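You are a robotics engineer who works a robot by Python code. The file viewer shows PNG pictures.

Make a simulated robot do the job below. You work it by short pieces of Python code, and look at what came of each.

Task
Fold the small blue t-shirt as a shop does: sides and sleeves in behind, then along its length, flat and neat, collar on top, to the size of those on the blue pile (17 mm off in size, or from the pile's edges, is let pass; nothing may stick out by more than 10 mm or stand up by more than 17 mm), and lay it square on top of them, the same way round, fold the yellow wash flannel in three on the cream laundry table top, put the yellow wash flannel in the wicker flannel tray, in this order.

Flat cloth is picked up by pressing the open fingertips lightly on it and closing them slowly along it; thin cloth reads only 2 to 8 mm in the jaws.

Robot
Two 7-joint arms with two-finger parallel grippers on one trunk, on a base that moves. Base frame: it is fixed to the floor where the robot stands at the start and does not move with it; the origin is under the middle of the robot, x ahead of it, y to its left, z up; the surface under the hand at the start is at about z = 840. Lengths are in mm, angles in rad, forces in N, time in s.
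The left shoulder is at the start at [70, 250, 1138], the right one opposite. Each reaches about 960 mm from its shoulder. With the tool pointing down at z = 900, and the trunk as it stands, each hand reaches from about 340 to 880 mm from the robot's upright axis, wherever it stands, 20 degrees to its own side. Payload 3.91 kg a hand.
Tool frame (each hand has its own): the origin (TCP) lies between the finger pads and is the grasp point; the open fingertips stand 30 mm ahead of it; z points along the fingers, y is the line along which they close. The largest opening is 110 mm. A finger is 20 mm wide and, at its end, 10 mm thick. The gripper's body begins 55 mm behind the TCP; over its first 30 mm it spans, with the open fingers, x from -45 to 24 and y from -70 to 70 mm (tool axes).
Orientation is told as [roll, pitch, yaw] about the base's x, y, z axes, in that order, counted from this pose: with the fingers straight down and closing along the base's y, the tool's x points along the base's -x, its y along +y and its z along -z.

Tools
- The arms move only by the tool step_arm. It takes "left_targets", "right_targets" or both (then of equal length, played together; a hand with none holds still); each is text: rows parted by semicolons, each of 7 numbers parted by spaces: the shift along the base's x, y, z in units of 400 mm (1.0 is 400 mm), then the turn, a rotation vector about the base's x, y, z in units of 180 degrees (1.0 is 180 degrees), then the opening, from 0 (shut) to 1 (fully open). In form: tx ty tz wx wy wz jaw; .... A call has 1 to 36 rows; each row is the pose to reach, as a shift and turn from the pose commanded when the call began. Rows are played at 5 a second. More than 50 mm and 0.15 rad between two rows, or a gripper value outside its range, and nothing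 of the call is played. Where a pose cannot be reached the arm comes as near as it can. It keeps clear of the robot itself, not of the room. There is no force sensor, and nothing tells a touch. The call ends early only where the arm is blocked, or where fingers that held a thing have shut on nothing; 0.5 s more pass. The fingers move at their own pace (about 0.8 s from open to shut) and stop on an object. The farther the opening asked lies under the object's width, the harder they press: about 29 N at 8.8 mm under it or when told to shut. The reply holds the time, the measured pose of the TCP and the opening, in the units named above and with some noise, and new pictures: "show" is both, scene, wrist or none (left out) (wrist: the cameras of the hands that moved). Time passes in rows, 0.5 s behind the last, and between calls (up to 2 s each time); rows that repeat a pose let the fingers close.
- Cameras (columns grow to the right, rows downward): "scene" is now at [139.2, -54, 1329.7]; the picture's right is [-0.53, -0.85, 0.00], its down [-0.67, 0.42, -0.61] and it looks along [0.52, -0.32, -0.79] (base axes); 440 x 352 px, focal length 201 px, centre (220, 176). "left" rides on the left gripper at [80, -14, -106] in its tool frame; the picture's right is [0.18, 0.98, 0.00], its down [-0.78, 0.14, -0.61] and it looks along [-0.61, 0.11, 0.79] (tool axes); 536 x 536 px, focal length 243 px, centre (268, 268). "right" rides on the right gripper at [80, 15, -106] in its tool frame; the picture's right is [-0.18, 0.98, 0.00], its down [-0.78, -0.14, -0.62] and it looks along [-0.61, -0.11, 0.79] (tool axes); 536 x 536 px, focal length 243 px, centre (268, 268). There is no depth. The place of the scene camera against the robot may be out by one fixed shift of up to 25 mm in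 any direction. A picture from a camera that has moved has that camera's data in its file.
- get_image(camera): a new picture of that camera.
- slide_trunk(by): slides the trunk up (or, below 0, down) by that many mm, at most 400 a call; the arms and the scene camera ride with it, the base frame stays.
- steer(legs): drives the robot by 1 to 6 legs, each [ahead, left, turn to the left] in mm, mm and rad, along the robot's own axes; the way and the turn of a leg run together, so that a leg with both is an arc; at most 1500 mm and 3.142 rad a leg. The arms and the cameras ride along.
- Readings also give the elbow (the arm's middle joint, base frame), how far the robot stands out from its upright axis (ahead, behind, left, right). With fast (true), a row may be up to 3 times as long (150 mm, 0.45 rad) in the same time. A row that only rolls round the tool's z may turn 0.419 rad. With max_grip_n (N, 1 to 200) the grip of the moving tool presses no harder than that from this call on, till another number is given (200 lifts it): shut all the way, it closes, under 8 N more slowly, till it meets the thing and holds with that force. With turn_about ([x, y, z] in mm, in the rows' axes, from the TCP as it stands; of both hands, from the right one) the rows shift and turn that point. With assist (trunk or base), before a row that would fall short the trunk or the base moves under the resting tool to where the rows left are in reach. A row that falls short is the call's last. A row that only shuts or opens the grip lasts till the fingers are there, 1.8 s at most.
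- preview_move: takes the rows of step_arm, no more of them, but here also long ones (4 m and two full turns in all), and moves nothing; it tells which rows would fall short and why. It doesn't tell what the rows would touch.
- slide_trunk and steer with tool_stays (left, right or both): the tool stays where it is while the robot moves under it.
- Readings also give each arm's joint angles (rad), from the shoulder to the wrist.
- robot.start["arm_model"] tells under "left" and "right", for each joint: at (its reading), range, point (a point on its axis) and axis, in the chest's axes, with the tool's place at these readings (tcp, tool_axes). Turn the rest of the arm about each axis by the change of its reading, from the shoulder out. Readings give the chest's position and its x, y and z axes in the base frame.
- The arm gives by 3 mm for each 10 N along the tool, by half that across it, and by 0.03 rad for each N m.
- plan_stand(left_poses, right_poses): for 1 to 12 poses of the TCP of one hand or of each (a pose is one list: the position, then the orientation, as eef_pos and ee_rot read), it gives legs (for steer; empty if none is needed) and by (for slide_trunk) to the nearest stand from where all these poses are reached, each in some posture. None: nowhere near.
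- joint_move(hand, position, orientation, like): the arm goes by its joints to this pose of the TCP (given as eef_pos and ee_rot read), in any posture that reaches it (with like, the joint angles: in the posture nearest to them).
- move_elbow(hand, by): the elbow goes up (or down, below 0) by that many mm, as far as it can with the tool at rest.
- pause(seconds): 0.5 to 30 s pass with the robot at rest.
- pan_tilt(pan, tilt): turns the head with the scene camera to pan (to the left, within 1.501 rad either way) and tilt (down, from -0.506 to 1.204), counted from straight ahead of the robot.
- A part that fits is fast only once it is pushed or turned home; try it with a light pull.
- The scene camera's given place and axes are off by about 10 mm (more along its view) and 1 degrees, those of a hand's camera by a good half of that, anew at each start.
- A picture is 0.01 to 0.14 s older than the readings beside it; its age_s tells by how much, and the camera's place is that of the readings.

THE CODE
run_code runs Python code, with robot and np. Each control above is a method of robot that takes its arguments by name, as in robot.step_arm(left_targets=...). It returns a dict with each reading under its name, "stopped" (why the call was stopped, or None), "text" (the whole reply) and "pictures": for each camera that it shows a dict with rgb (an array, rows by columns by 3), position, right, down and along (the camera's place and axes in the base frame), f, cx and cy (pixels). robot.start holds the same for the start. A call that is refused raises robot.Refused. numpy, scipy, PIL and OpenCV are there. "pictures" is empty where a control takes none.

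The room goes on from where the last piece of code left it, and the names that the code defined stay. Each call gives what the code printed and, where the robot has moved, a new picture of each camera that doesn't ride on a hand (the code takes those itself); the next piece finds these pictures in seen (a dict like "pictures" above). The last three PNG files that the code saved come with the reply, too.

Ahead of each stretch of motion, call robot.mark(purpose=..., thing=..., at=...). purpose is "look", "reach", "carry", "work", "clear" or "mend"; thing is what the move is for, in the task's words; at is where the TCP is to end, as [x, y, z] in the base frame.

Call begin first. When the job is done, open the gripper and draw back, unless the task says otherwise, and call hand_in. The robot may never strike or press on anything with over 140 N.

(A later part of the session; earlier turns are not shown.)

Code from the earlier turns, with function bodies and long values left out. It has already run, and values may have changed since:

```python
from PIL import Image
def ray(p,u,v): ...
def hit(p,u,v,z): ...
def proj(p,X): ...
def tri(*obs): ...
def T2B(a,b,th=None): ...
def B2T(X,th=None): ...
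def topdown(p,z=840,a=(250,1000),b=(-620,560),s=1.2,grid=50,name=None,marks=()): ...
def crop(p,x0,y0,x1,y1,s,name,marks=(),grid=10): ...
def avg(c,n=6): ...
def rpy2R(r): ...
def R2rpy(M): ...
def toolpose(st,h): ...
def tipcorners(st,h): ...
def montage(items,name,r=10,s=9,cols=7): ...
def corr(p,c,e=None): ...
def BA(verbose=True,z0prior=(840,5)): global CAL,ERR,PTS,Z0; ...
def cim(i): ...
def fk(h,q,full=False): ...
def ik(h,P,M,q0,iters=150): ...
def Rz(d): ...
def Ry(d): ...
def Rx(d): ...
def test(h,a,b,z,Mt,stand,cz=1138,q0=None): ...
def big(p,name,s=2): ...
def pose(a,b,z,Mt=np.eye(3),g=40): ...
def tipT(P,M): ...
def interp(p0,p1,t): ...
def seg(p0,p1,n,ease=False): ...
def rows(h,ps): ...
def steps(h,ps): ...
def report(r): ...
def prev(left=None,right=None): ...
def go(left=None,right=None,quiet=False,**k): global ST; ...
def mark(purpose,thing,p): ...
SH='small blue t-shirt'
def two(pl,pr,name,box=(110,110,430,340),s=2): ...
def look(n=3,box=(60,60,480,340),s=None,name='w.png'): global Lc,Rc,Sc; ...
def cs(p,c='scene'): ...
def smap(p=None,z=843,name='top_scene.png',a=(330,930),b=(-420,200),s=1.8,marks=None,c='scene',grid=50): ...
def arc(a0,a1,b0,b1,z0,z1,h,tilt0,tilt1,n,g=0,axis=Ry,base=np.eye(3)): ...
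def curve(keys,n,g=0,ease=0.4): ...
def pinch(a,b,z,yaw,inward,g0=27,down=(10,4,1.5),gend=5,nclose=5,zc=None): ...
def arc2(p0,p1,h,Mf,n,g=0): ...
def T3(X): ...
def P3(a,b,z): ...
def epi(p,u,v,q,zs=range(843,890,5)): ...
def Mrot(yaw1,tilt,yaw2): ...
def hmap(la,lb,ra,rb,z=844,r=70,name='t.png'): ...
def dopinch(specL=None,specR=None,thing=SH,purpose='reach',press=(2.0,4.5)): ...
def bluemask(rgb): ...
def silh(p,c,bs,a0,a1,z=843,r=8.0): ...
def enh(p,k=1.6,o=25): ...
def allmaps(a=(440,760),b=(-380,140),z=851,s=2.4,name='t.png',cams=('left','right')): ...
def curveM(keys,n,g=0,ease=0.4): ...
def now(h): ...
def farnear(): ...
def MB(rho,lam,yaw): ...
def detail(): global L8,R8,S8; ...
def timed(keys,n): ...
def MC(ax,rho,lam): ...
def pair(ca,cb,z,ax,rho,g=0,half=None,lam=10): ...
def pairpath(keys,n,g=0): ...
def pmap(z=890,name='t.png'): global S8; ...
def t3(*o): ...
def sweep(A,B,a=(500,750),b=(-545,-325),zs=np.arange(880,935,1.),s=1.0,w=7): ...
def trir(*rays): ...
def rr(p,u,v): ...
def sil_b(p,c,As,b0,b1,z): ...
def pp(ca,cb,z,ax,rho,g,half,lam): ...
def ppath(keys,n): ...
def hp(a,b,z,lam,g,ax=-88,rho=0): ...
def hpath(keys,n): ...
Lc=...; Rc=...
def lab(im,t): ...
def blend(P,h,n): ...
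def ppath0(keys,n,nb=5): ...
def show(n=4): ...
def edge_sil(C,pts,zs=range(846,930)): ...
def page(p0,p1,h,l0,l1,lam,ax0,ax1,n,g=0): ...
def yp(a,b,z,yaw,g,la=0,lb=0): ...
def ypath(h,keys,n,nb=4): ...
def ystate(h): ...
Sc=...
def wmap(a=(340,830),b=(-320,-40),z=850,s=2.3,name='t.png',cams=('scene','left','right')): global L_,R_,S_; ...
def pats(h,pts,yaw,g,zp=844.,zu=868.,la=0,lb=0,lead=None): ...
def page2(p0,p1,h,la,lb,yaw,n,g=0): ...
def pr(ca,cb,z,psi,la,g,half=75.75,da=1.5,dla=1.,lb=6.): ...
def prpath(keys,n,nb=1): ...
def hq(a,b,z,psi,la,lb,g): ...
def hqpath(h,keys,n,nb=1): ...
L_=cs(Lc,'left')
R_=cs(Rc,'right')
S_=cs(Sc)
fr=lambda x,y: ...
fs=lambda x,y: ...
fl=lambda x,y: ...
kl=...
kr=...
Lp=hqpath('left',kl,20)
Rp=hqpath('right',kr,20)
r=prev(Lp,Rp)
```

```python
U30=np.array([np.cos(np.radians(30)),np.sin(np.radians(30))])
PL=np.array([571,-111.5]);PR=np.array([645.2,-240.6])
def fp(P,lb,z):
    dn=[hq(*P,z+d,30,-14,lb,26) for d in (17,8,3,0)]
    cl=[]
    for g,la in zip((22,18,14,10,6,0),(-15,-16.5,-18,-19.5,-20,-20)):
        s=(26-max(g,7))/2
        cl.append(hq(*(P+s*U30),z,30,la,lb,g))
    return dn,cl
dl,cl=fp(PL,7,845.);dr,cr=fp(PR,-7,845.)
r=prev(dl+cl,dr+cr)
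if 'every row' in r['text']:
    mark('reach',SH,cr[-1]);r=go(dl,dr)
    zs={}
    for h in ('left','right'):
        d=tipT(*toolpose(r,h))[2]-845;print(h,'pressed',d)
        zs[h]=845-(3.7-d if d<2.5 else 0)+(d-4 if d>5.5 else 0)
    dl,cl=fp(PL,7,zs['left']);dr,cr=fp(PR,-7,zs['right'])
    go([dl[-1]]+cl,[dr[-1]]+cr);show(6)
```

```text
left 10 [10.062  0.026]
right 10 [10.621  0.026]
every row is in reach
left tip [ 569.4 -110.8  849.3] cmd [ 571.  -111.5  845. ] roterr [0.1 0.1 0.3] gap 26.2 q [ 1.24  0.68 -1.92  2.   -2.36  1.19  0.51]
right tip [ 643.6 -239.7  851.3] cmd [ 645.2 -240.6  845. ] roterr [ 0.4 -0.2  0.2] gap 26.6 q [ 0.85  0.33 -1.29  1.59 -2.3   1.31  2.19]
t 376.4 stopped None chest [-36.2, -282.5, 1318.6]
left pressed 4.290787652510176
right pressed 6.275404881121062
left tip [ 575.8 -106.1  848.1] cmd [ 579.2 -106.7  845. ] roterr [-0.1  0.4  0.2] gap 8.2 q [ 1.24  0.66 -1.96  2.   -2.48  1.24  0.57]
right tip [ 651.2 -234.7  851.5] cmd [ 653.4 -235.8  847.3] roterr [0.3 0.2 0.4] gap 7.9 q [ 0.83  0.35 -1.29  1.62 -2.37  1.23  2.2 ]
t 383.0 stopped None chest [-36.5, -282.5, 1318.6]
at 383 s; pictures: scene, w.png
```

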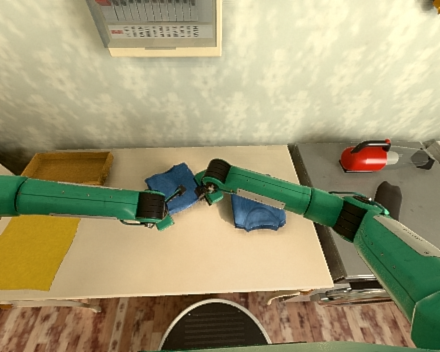

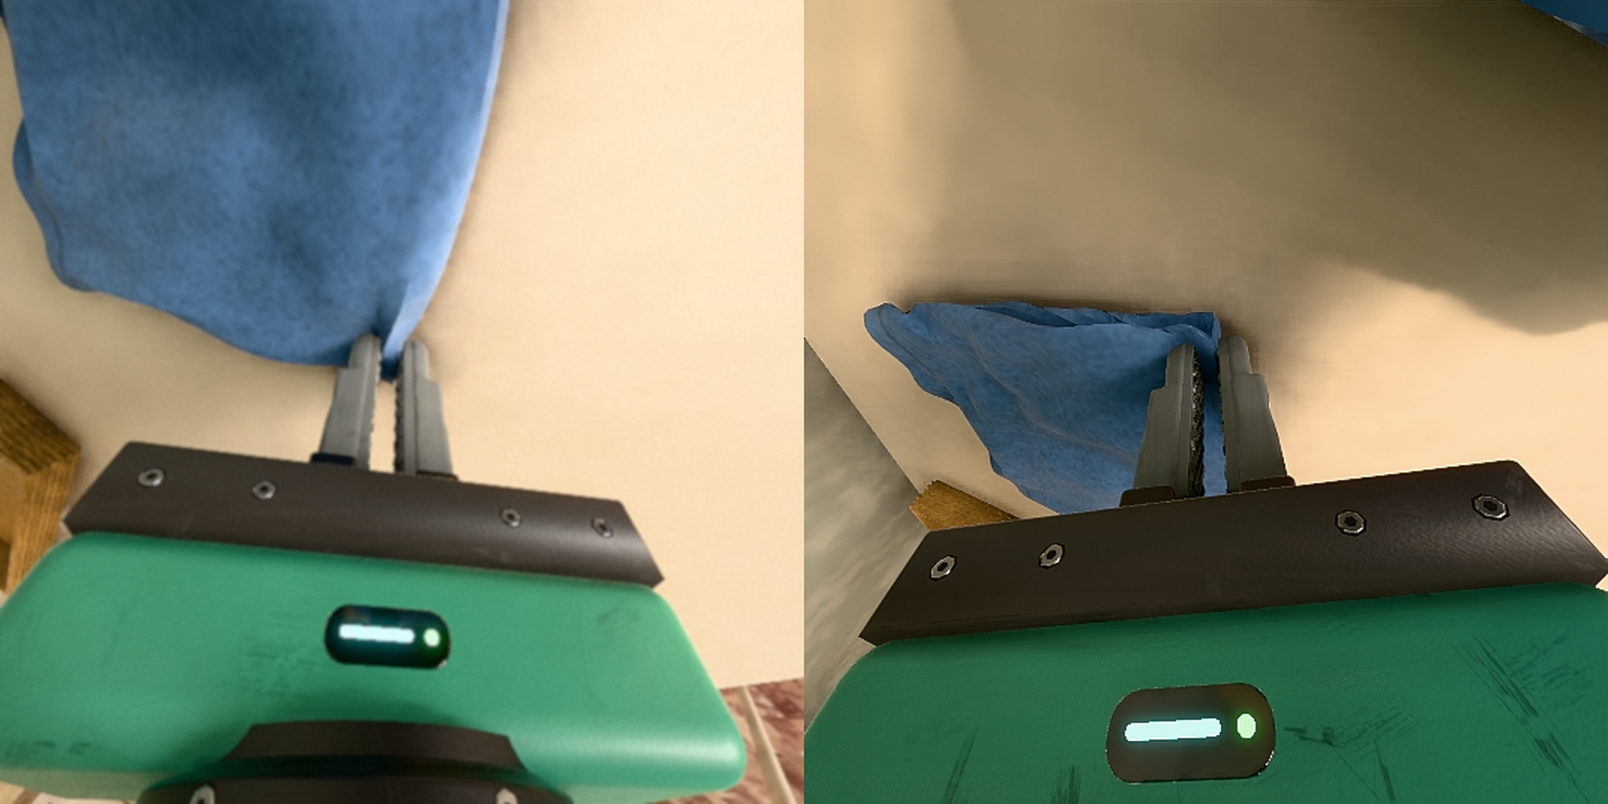

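```python
HF=74.45
def K(row,ca,cb,z,psi,la,g=0,half=HF): return (row,ca,cb,z,psi,la,g,half,0,0,7)
keys=[K(0,616.3,-171.25,846,29.9,-20),K(5,628,-167,905,29.9,-19),K(11,652,-160,1000,28,-11),K(16,655,-170,1068,23,-2),K(24,590,-245,1112,12,0)]
Lp,Rp=prpath(keys,24,nb=4)
r=prev(Lp,Rp)
if 'every row' in r['text']:
    mark('carry',SH,Lp[-1]);go(Lp,Rp);show(6)
    S_=cs(Sc);u,v=proj(S_,P3(590,-245,1000));u=int(u);v=int(v)
    Image.fromarray(Sc['rgb']).crop((u-75,v-75,u+105,v+65)).resize((1260,980),Image.LANCZOS).save('s.png')
```

```text
left 24 [18.06   0.043]
right 24 [20.717  0.043]
every row is in reach
left tip [ 574.  -171.  1113.1] cmd [ 574.5 -172.2 1112. ] roterr [0.2 0.1 0.3] gap 4.3 q [ 1.67  0.66 -1.64  2.05 -1.51  1.41  0.04]
right tip [ 605.  -316.8 1113. ] cmd [ 605.5 -317.8 1112. ] roterr [ 0.4 -0.1  0.1] gap 3.8 q [ 1.28  0.48 -1.17  1.9  -1.7   1.77  2.71]
t 388.4 stopped None chest [-33.8, -283.5, 1317.6]
at 390 s; pictures: scene, w.png, s.png
```

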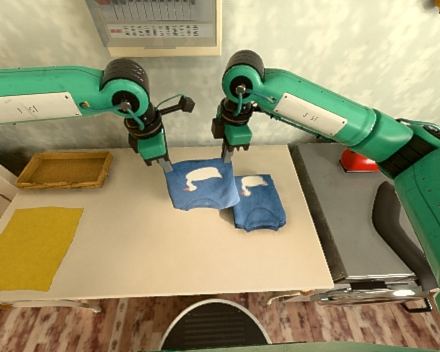

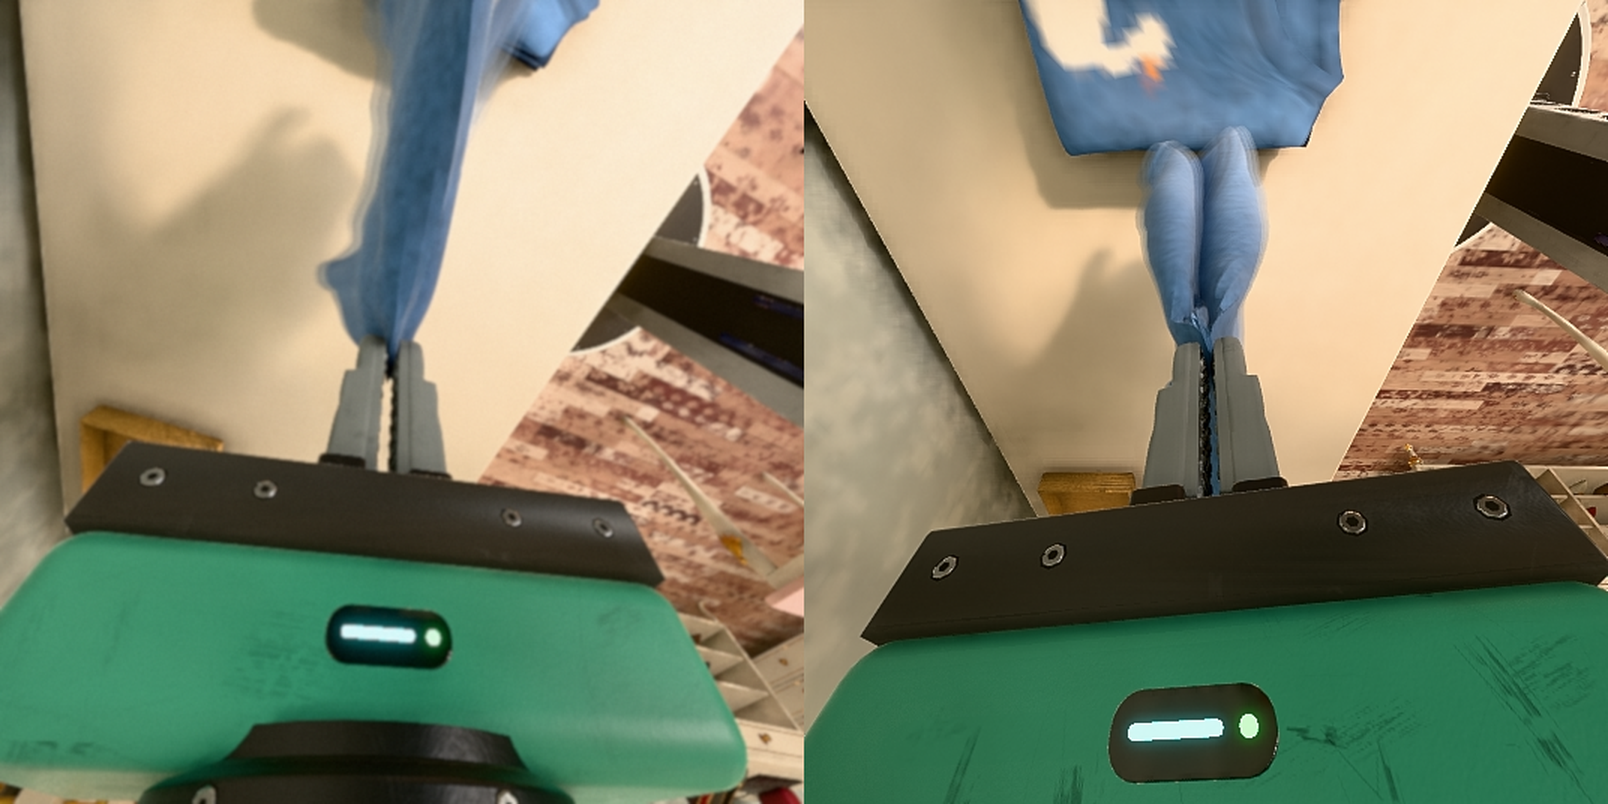

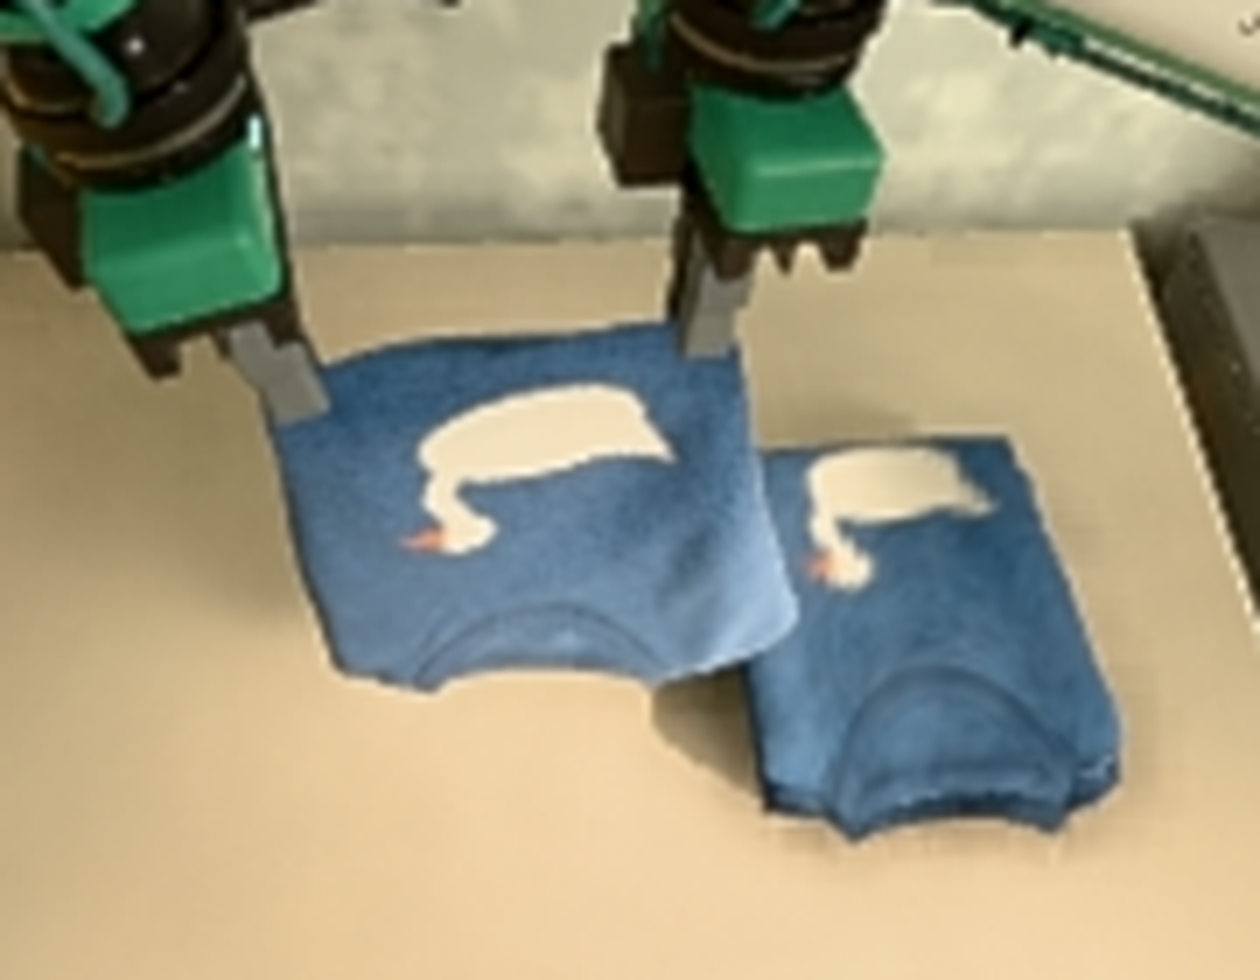

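```python
look(6)
L_=cs(Lc,'left');R_=cs(Rc,'right');S_=cs(Sc)
Image.fromarray(Sc['rgb']).crop((155,145,265,225)).resize((1320,960),Image.LANCZOS).save('s.png')
a=Image.fromarray(Lc['rgb']).crop((190,0,410,260)).resize((880,1040),Image.LANCZOS)
b=Image.fromarray(Rc['rgb']).crop((200,70,340,260)).resize((766,1040),Image.LANCZOS)
Image.fromarray(np.hstack([np.array(a),np.array(b)])).save('w.png')
print(T3(L_['position']),T3(R_['position']))
```

```text
[ 597.3 -235.  1258.6] [ 614.4 -408.7 1228.1]
at 390 s; pictures: s.png, w.png
```

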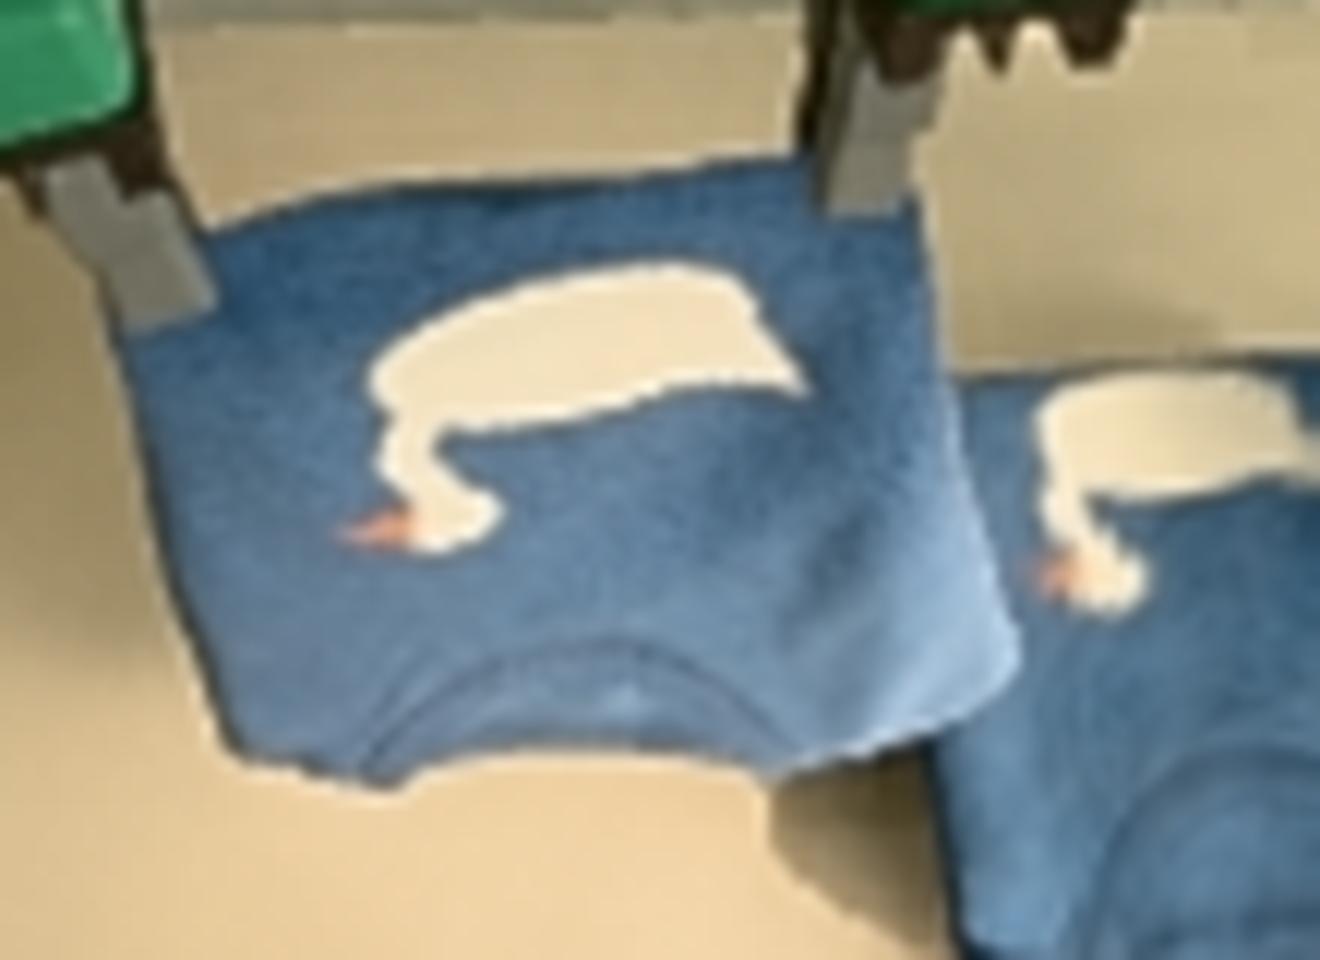

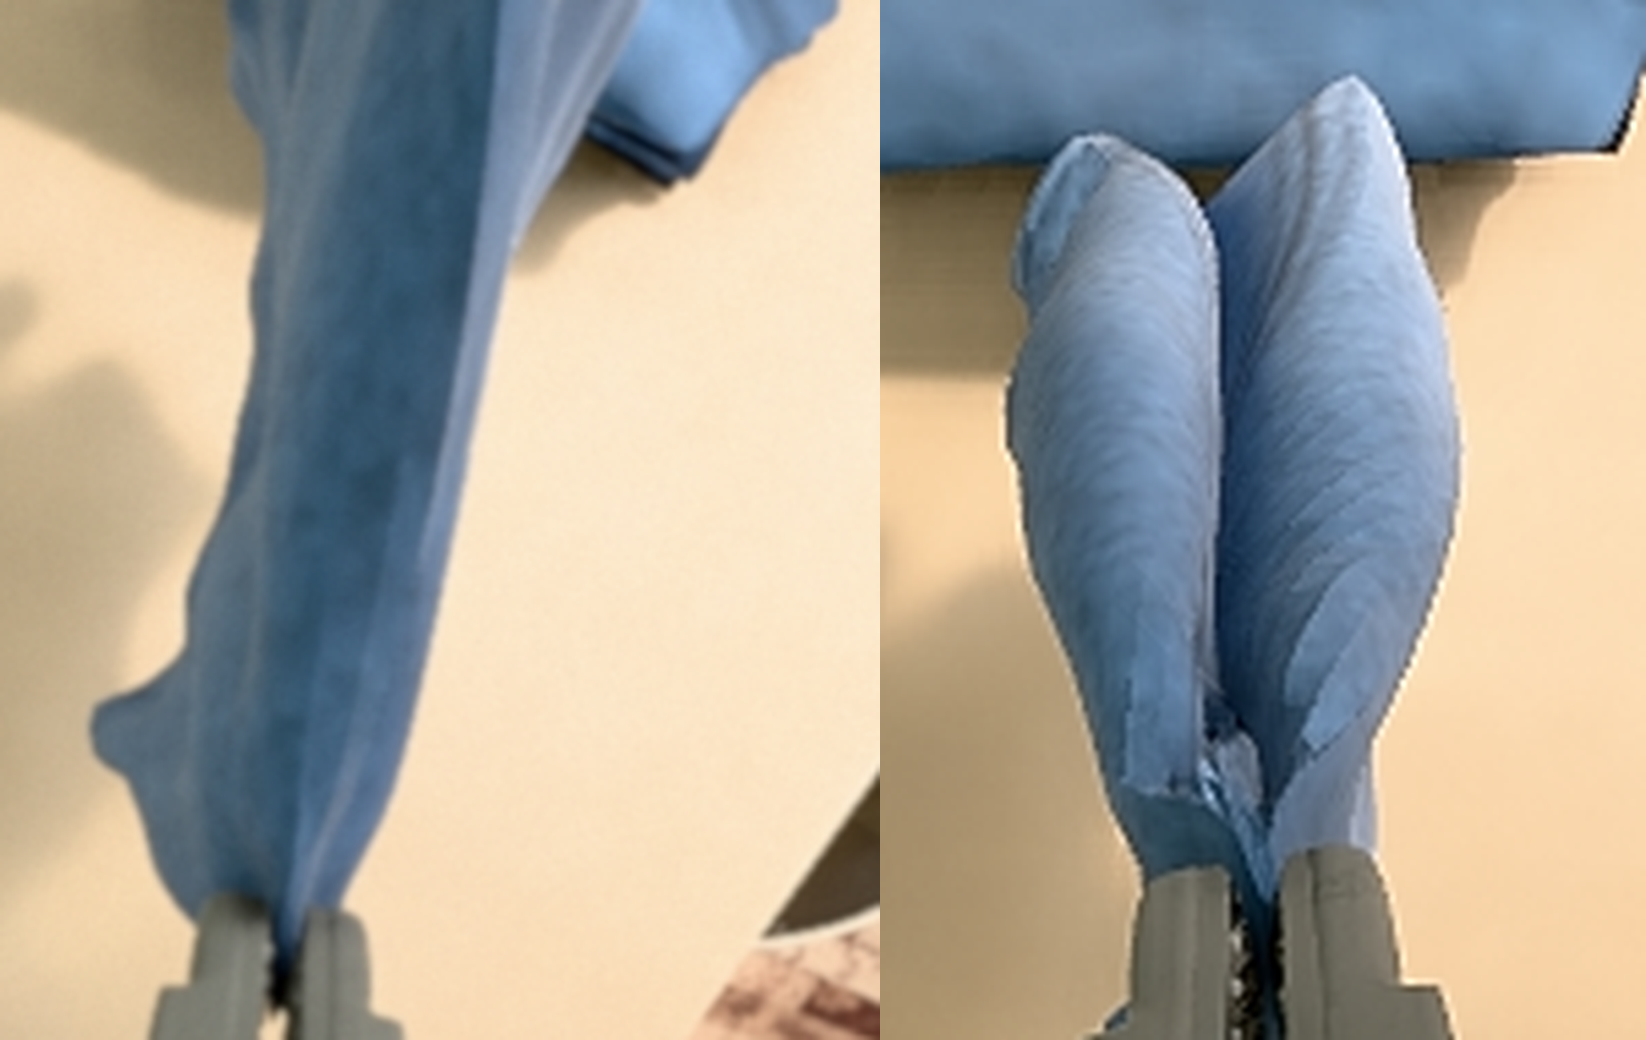

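```python
fr=lambda x,y:(200+(x-880)/5.47,70+y/5.47);fs=lambda x,y:(155+x/12,145+y/12);fl=lambda x,y:(190+x/4,y/4)
def inpair(X,c=(589.5,-244),psi=12):
    d=np.array(X[:2])-c;p=np.radians(psi);return np.round([d@[np.cos(p),np.sin(p)],d@[-np.sin(p),np.cos(p)],X[2]],0)
X,e=t3((R_,*fr(1352,78)),(S_,*fs(1020,660)));print('R shoulder',X,e,inpair(X))
def onplane(cam,u,v,off):
    A=T3(hit(cam,u,v,800));B=T3(hit(cam,u,v,1100));a=inpair(A)[0];b=inpair(B)[0];t=(off-a)/(b-a);return inpair(A+t*(B-A))
for nm,p in dict(Lsh=(232,750),Lneck=(392,795),Rneck=(765,780),Rsh=(1020,660),Rtop=(920,215),Ltop=(120,340),Lmid=(160,540),Rmid=(960,430)).items():
    print(nm,[onplane(S_,*fs(*p),o) for o in (-10,-25,-40)])
for z in (925,945,965): print('hemR',inpair(T3(hit(R_,*fr(1095,137),z))),'hemL',inpair(T3(hit(L_,*fl(92,730),z))))
```

```text
R shoulder [ 586.  -368.9  924.1] [1.1, 1.1] [ -29. -121.  924.]
Lsh [array([-10.,  93., 932.]), array([-25.,  90., 958.]), array([-40.,  87., 984.])]
Lneck [array([-10.,  56., 888.]), array([-25.,  54., 916.]), array([-40.,  53., 943.])]
Rneck [array([-10., -54., 846.]), array([-25., -50., 875.]), array([-40., -47., 905.])]
Rsh [array([ -10., -132.,  886.]), array([ -25., -125.,  914.]), array([ -40., -118.,  942.])]
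Rtop [array([ -10.,  -89., 1101.]), array([ -26.,  -84., 1120.]), array([ -41.,  -79., 1138.])]
Ltop [array([ -10.,   86., 1108.]), array([ -25.,   83., 1126.]), array([ -40.,   80., 1144.])]
Lmid [array([ -10.,   92., 1034.]), array([ -25.,   89., 1056.]), array([ -40.,   86., 1077.])]
Rmid [array([ -10., -105., 1013.]), array([ -25.,  -99., 1036.]), array([ -40.,  -93., 1058.])]
hemR [  20. -120.  925.] hemL [ 59.  95. 925.]
hemR [  18. -123.  945.] hemL [ 57.  90. 945.]
hemR [  16. -126.  965.] hemL [ 53.  85. 965.]
at 390 s; pictures: none, as the robot has not moved
```

```python
keys=[K(0,590,-245,1112,12,0),K(6,700,-192,1098,4,0),K(11,775,-169,1074,0,0),K(13,783,-168,1062,0,-2),K(15,768,-168,1046,0,-6),K(18,722,-168,1023,0,-14),K(22,660,-168,984,0,-22),K(26,604,-168,930,0,-28),K(29,570,-168,884,0,-30),K(32,553,-168,857,0,-30)]
Lp,Rp=prpath(keys,32,nb=1)
r=prev(Lp,Rp)
if 'every row' in r['text']:
    mark('mend',SH,Lp[-1]);go(Lp,Rp);show(6)
    wmap(a=(500,820),b=(-330,-40),z=852,s=1.9)
```

```text
left 32 [24.72  0.05]
right 32 [20.703  0.05 ]
right hand would fall short: row 31, 32 (row 31: joint 5, 7 at its end (1 is at the shoulder); short by 11.0 mm and 0.017 rad; another posture of the arm reaches the last pose; with assist the robot looks for a place from which the rows are in reach)
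at 390 s; pictures: scene
```

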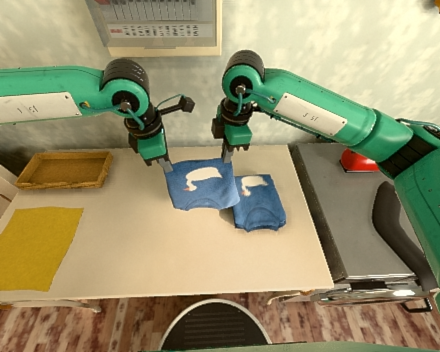

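```python
def tryk(keys,n):
    Lp,Rp=prpath(keys,n,nb=1)
    r=robot.preview_move(left_targets=rows('left',Lp),right_targets=rows('right',Rp));return r['text'][:230].replace('\n',' | ')
for la in (-15,-20,-24):
    keys=[K(0,590,-245,1112,12,0),K(11,775,-169,1074,0,0),K(18,722,-168,1023,0,la/2),K(26,604,-168,930,0,la),K(32,545,-168,857,0,la)]
    print('table',la,tryk(keys,32))
for la in (-15,-25,-35,-45):
    keys=[K(0,590,-245,1112,12,0),K(10,735,-424,1070,4.6,0),K(20,640,-432,990,4.6,la/2),K(28,555,-440,897,4.6,la),K(32,520,-443,897,4.6,la)]
    print('pile',la,tryk(keys,32))
m=robot.start['arm_model']['right'];print([ (j['range']) for j in m['joints']] if 'joints' in m else m.keys())
```

```text
table -15 every row is in reach
table -20 every row is in reach
table -24 every row is in reach
pile -15 every row is in reach
pile -25 every row is in reach
pile -35 every row is in reach
pile -45 every row is in reach
dict_keys(['at', 'range', 'point', 'axis', 'slides', 'tcp', 'tool_axes'])
at 390 s; pictures: scene
```

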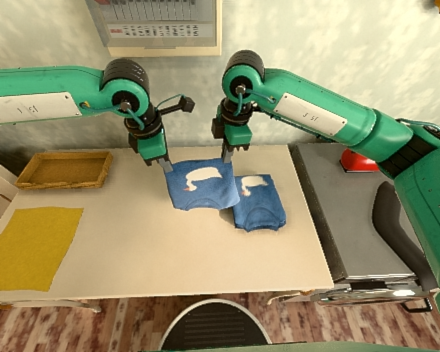

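```python
keys=[K(0,590,-245,1112,12,0),K(6,700,-192,1098,4,0),K(11,775,-169,1074,0,0),K(13,783,-168,1062,0,-2),K(15,768,-168,1046,0,-5),K(18,722,-168,1023,0,-11),K(22,660,-168,984,0,-17),K(26,604,-168,930,0,-21),K(29,570,-168,884,0,-22),K(32,553,-168,858,0,-22)]
Lp,Rp=prpath(keys,32,nb=1)
r=prev(Lp,Rp)
if 'every row' in r['text']:
    mark('mend',SH,Lp[-1]);go(Lp,Rp);show(6)
    wmap(a=(500,820),b=(-330,-40),z=852,s=1.9)
```

```text
left 32 [24.72   0.037]
right 32 [20.611  0.037]
every row is in reach
left tip [551.5 -92.2 859. ] cmd [553.  -93.6 858. ] roterr [0.  0.  0.3] gap 4.0 q [ 1.18  0.84 -1.9   2.13 -2.57  1.06  0.03]
right tip [ 551.7 -241.   859.8] cmd [ 553.  -242.4  858. ] roterr [-0.  -0.3  0.1] gap 3.6 q [ 0.76  0.35 -1.43  1.92 -2.72  1.5   3.02]
t 397.0 stopped None chest [-35.0, -282.6, 1318.0]
at 397 s; pictures: scene, w.png, t.png
```

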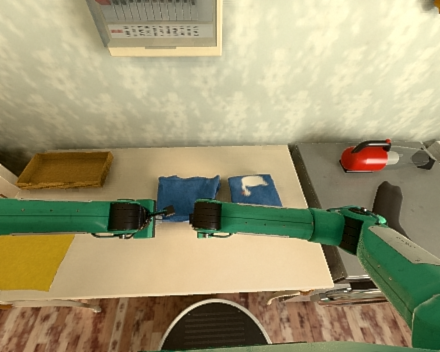

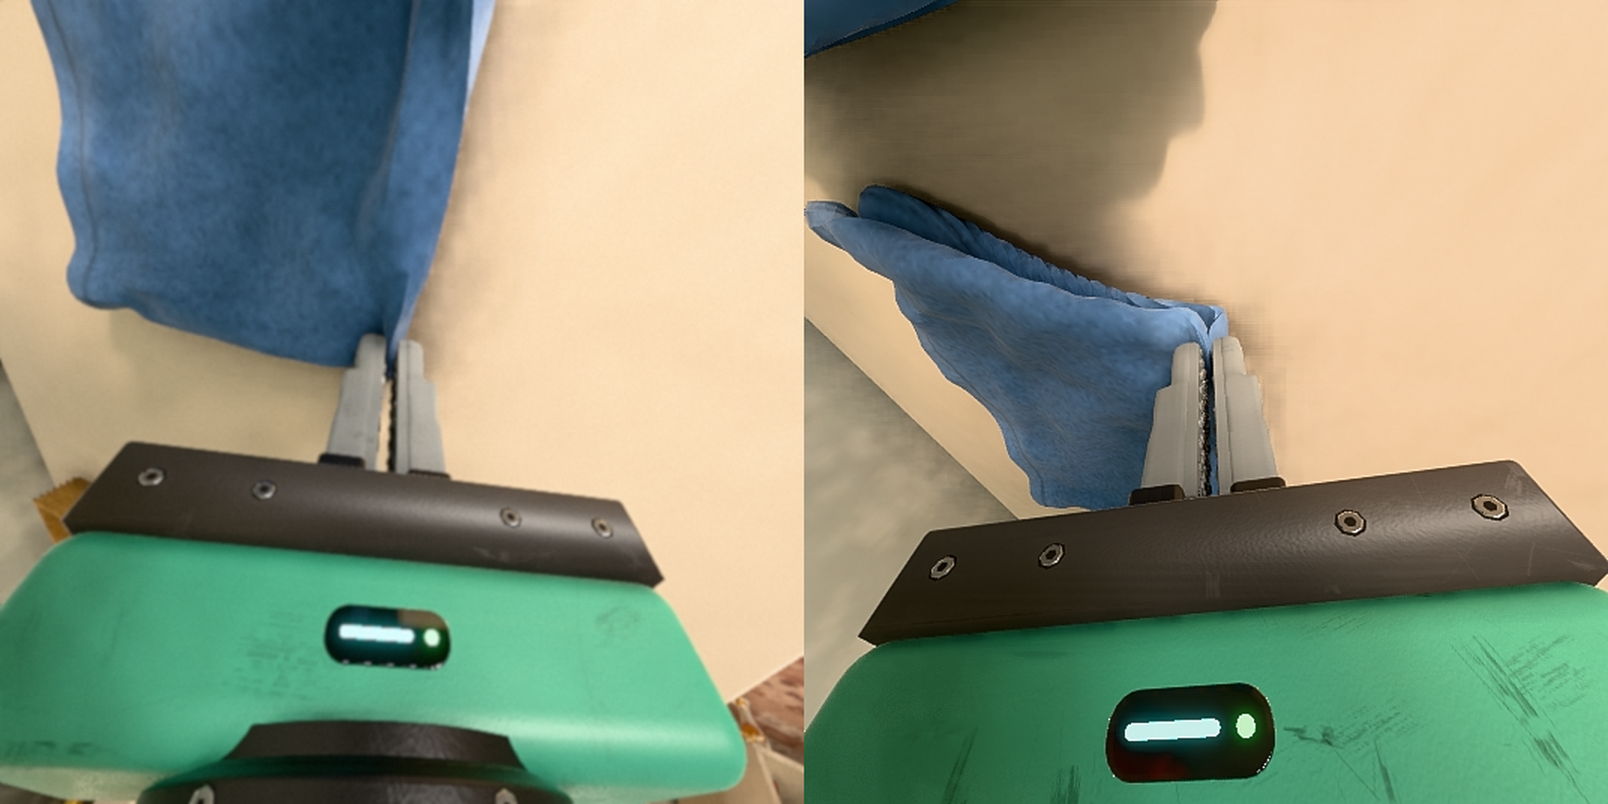

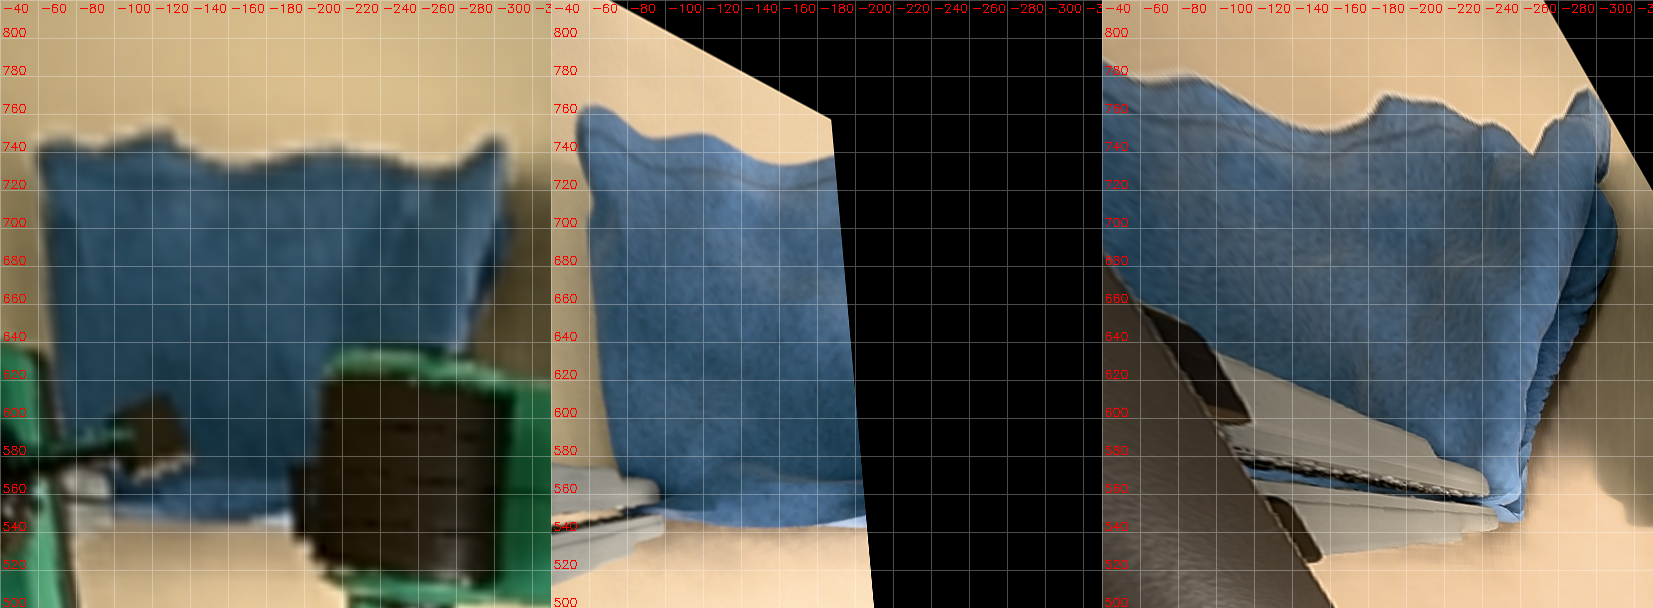

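```python
kl=[(0,553,-93.55,858,0,-22,7,0),(2,549,-93.55,858,0,-22,7,14),(4,541,-93.55,860,0,-21,7,22),(7,532,-93,895,0,-17,7,26),(12,630,-90,935,0,-5,7,30),(17,725,-88,925,0,8,7,30)]
kr=[(0,553,-242.45,858,0,-22,-7,0),(2,549,-242.45,858,0,-22,-7,14),(4,541,-242.45,860,0,-21,-7,22),(7,532,-243,895,0,-17,-7,26),(12,630,-248,935,0,-5,-7,30),(17,725,-252,925,0,8,-7,30)]
Lp=hqpath('left',kl,17);Rp=hqpath('right',kr,17)
r=prev(Lp,Rp)
if 'every row' in r['text']:
    mark('mend',SH,Rp[-1]);go(Lp,Rp);show(6)
    wmap(a=(500,820),b=(-330,-40),z=858,s=1.9)
```

```text
left 17 [28.109  0.047]
right 17 [28.127  0.047]
every row is in reach
left tip [723.2 -87.  925.6] cmd [725. -88. 925.] roterr [-0.   0.4  0.2] gap 30.8 q [ 1.38  0.56 -1.72  1.35 -1.48  1.31 -0.79]
right tip [ 723.7 -250.5  926.4] cmd [ 725. -252.  925.] roterr [0.3 0.1 0.2] gap 30.8 q [ 1.03  0.15 -1.11  1.18 -2.02  1.65  2.46]
t 400.8 stopped None chest [-32.4, -283.8, 1318.0]
at 401 s; pictures: scene, w.png, t.png
```

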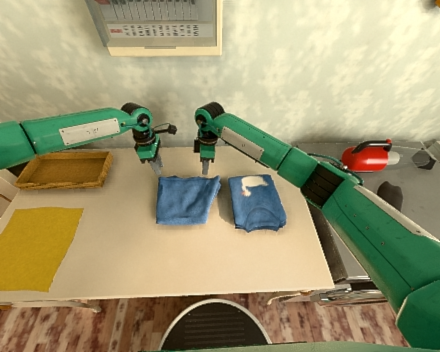

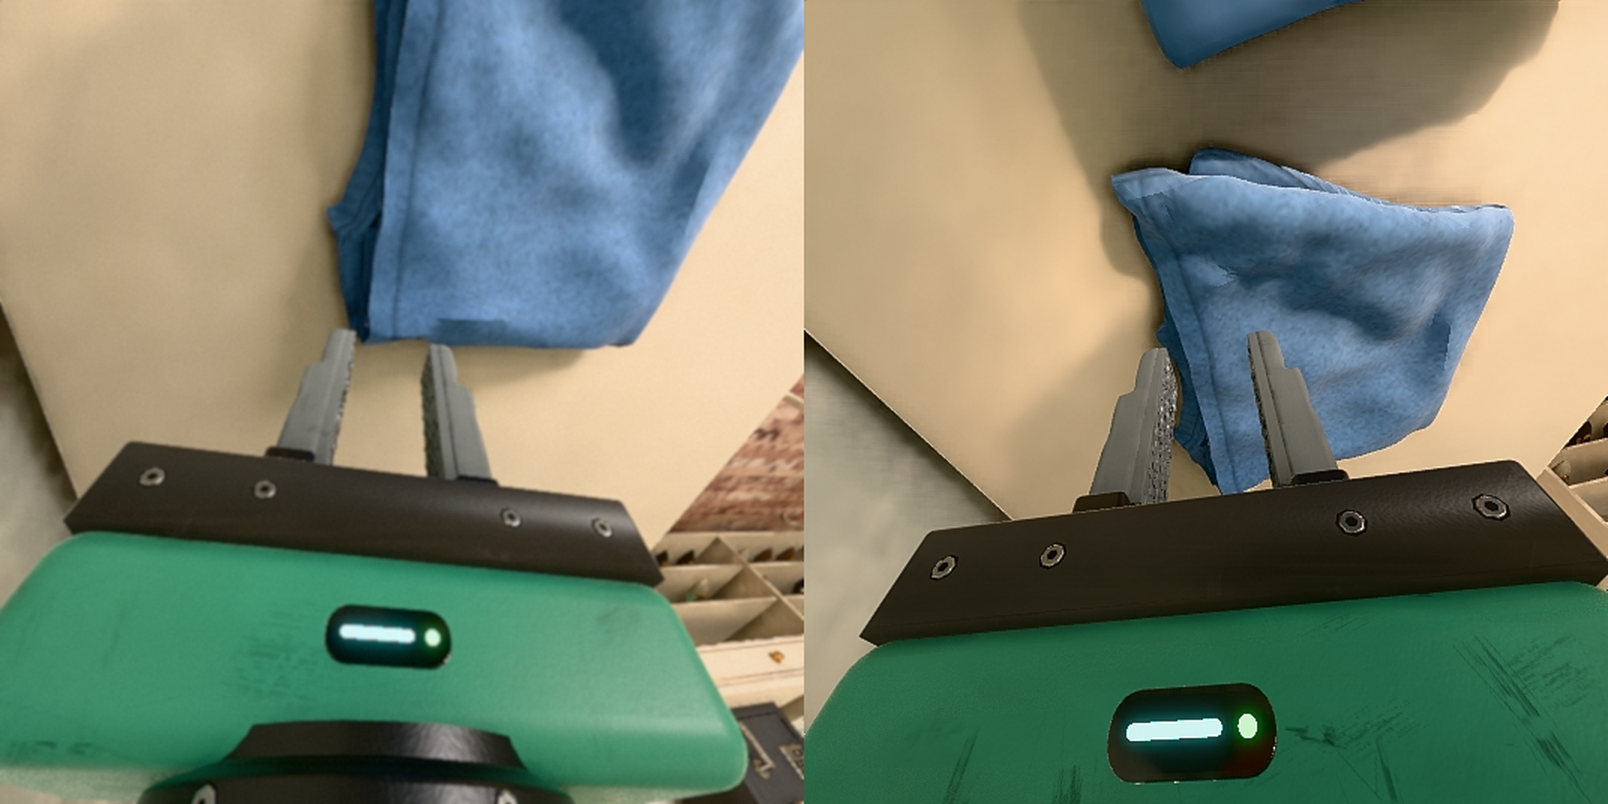

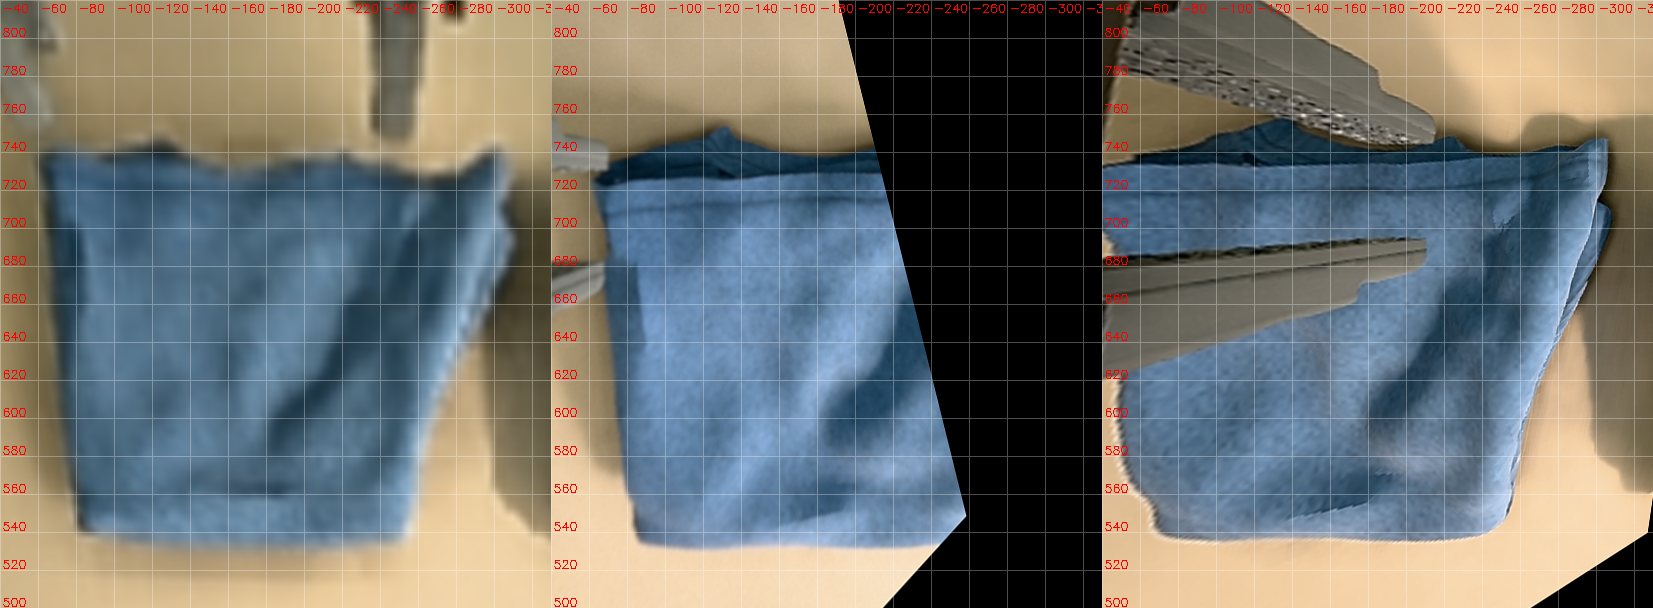

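```python
look(8)
L_=cs(Lc,'left');R_=cs(Rc,'right');S_=cs(Sc)
a=Image.fromarray(Lc['rgb']).crop((200,0,340,260)).resize((560,1040),Image.LANCZOS).point(lambda p:int(255*(p/255)**0.65))
b=Image.fromarray(Rc['rgb']).crop((190,85,400,345)).resize((840,1040),Image.LANCZOS).point(lambda p:int(255*(p/255)**0.7))
Image.fromarray(np.hstack([np.array(a),np.array(b)])).save('w.png')
Image.fromarray(Sc['rgb']).crop((145,160,240,235)).resize((1140,900),Image.LANCZOS).save('s.png')
Z,C=sweep(L_,R_,a=(640,760),b=(-210,-60),zs=np.arange(845,895,1.),s=1.5,w=6)
print(Z.shape)
for a_ in (735,720,705,690,670):
    print(a_,[ (int(Z[int((760-a_)*1.5),int((-60-b_)*1.5)]),round(float(C[int((760-a_)*1.5),int((-60-b_)*1.5)]),1)) for b_ in (-75,-90,-110,-130,-150,-170,-190)])
```

```text
(180, 225)
735 [(854, 0.2), (893, 0.3), (891, 0.4), (894, 0.3), (894, 0.3), (888, 0.8), (892, 0.6)]
720 [(886, 0.4), (858, 0.2), (862, 0.1), (894, 0.5), (894, 0.4), (892, 0.8), (894, 0.7)]
705 [(881, 0.5), (857, 0.5), (859, 0.3), (868, 0.2), (886, 0.3), (854, 0.3), (852, 0.5)]
690 [(849, 0.2), (891, 0.3), (877, 0.3), (863, 0.4), (860, 0.4), (861, 0.2), (894, 0.2)]
670 [(889, 0.2), (893, 0.4), (848, 0.1), (859, 0.3), (855, 0.2), (894, 0.3), (851, 0.3)]
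at 401 s; pictures: w.png, s.png
```

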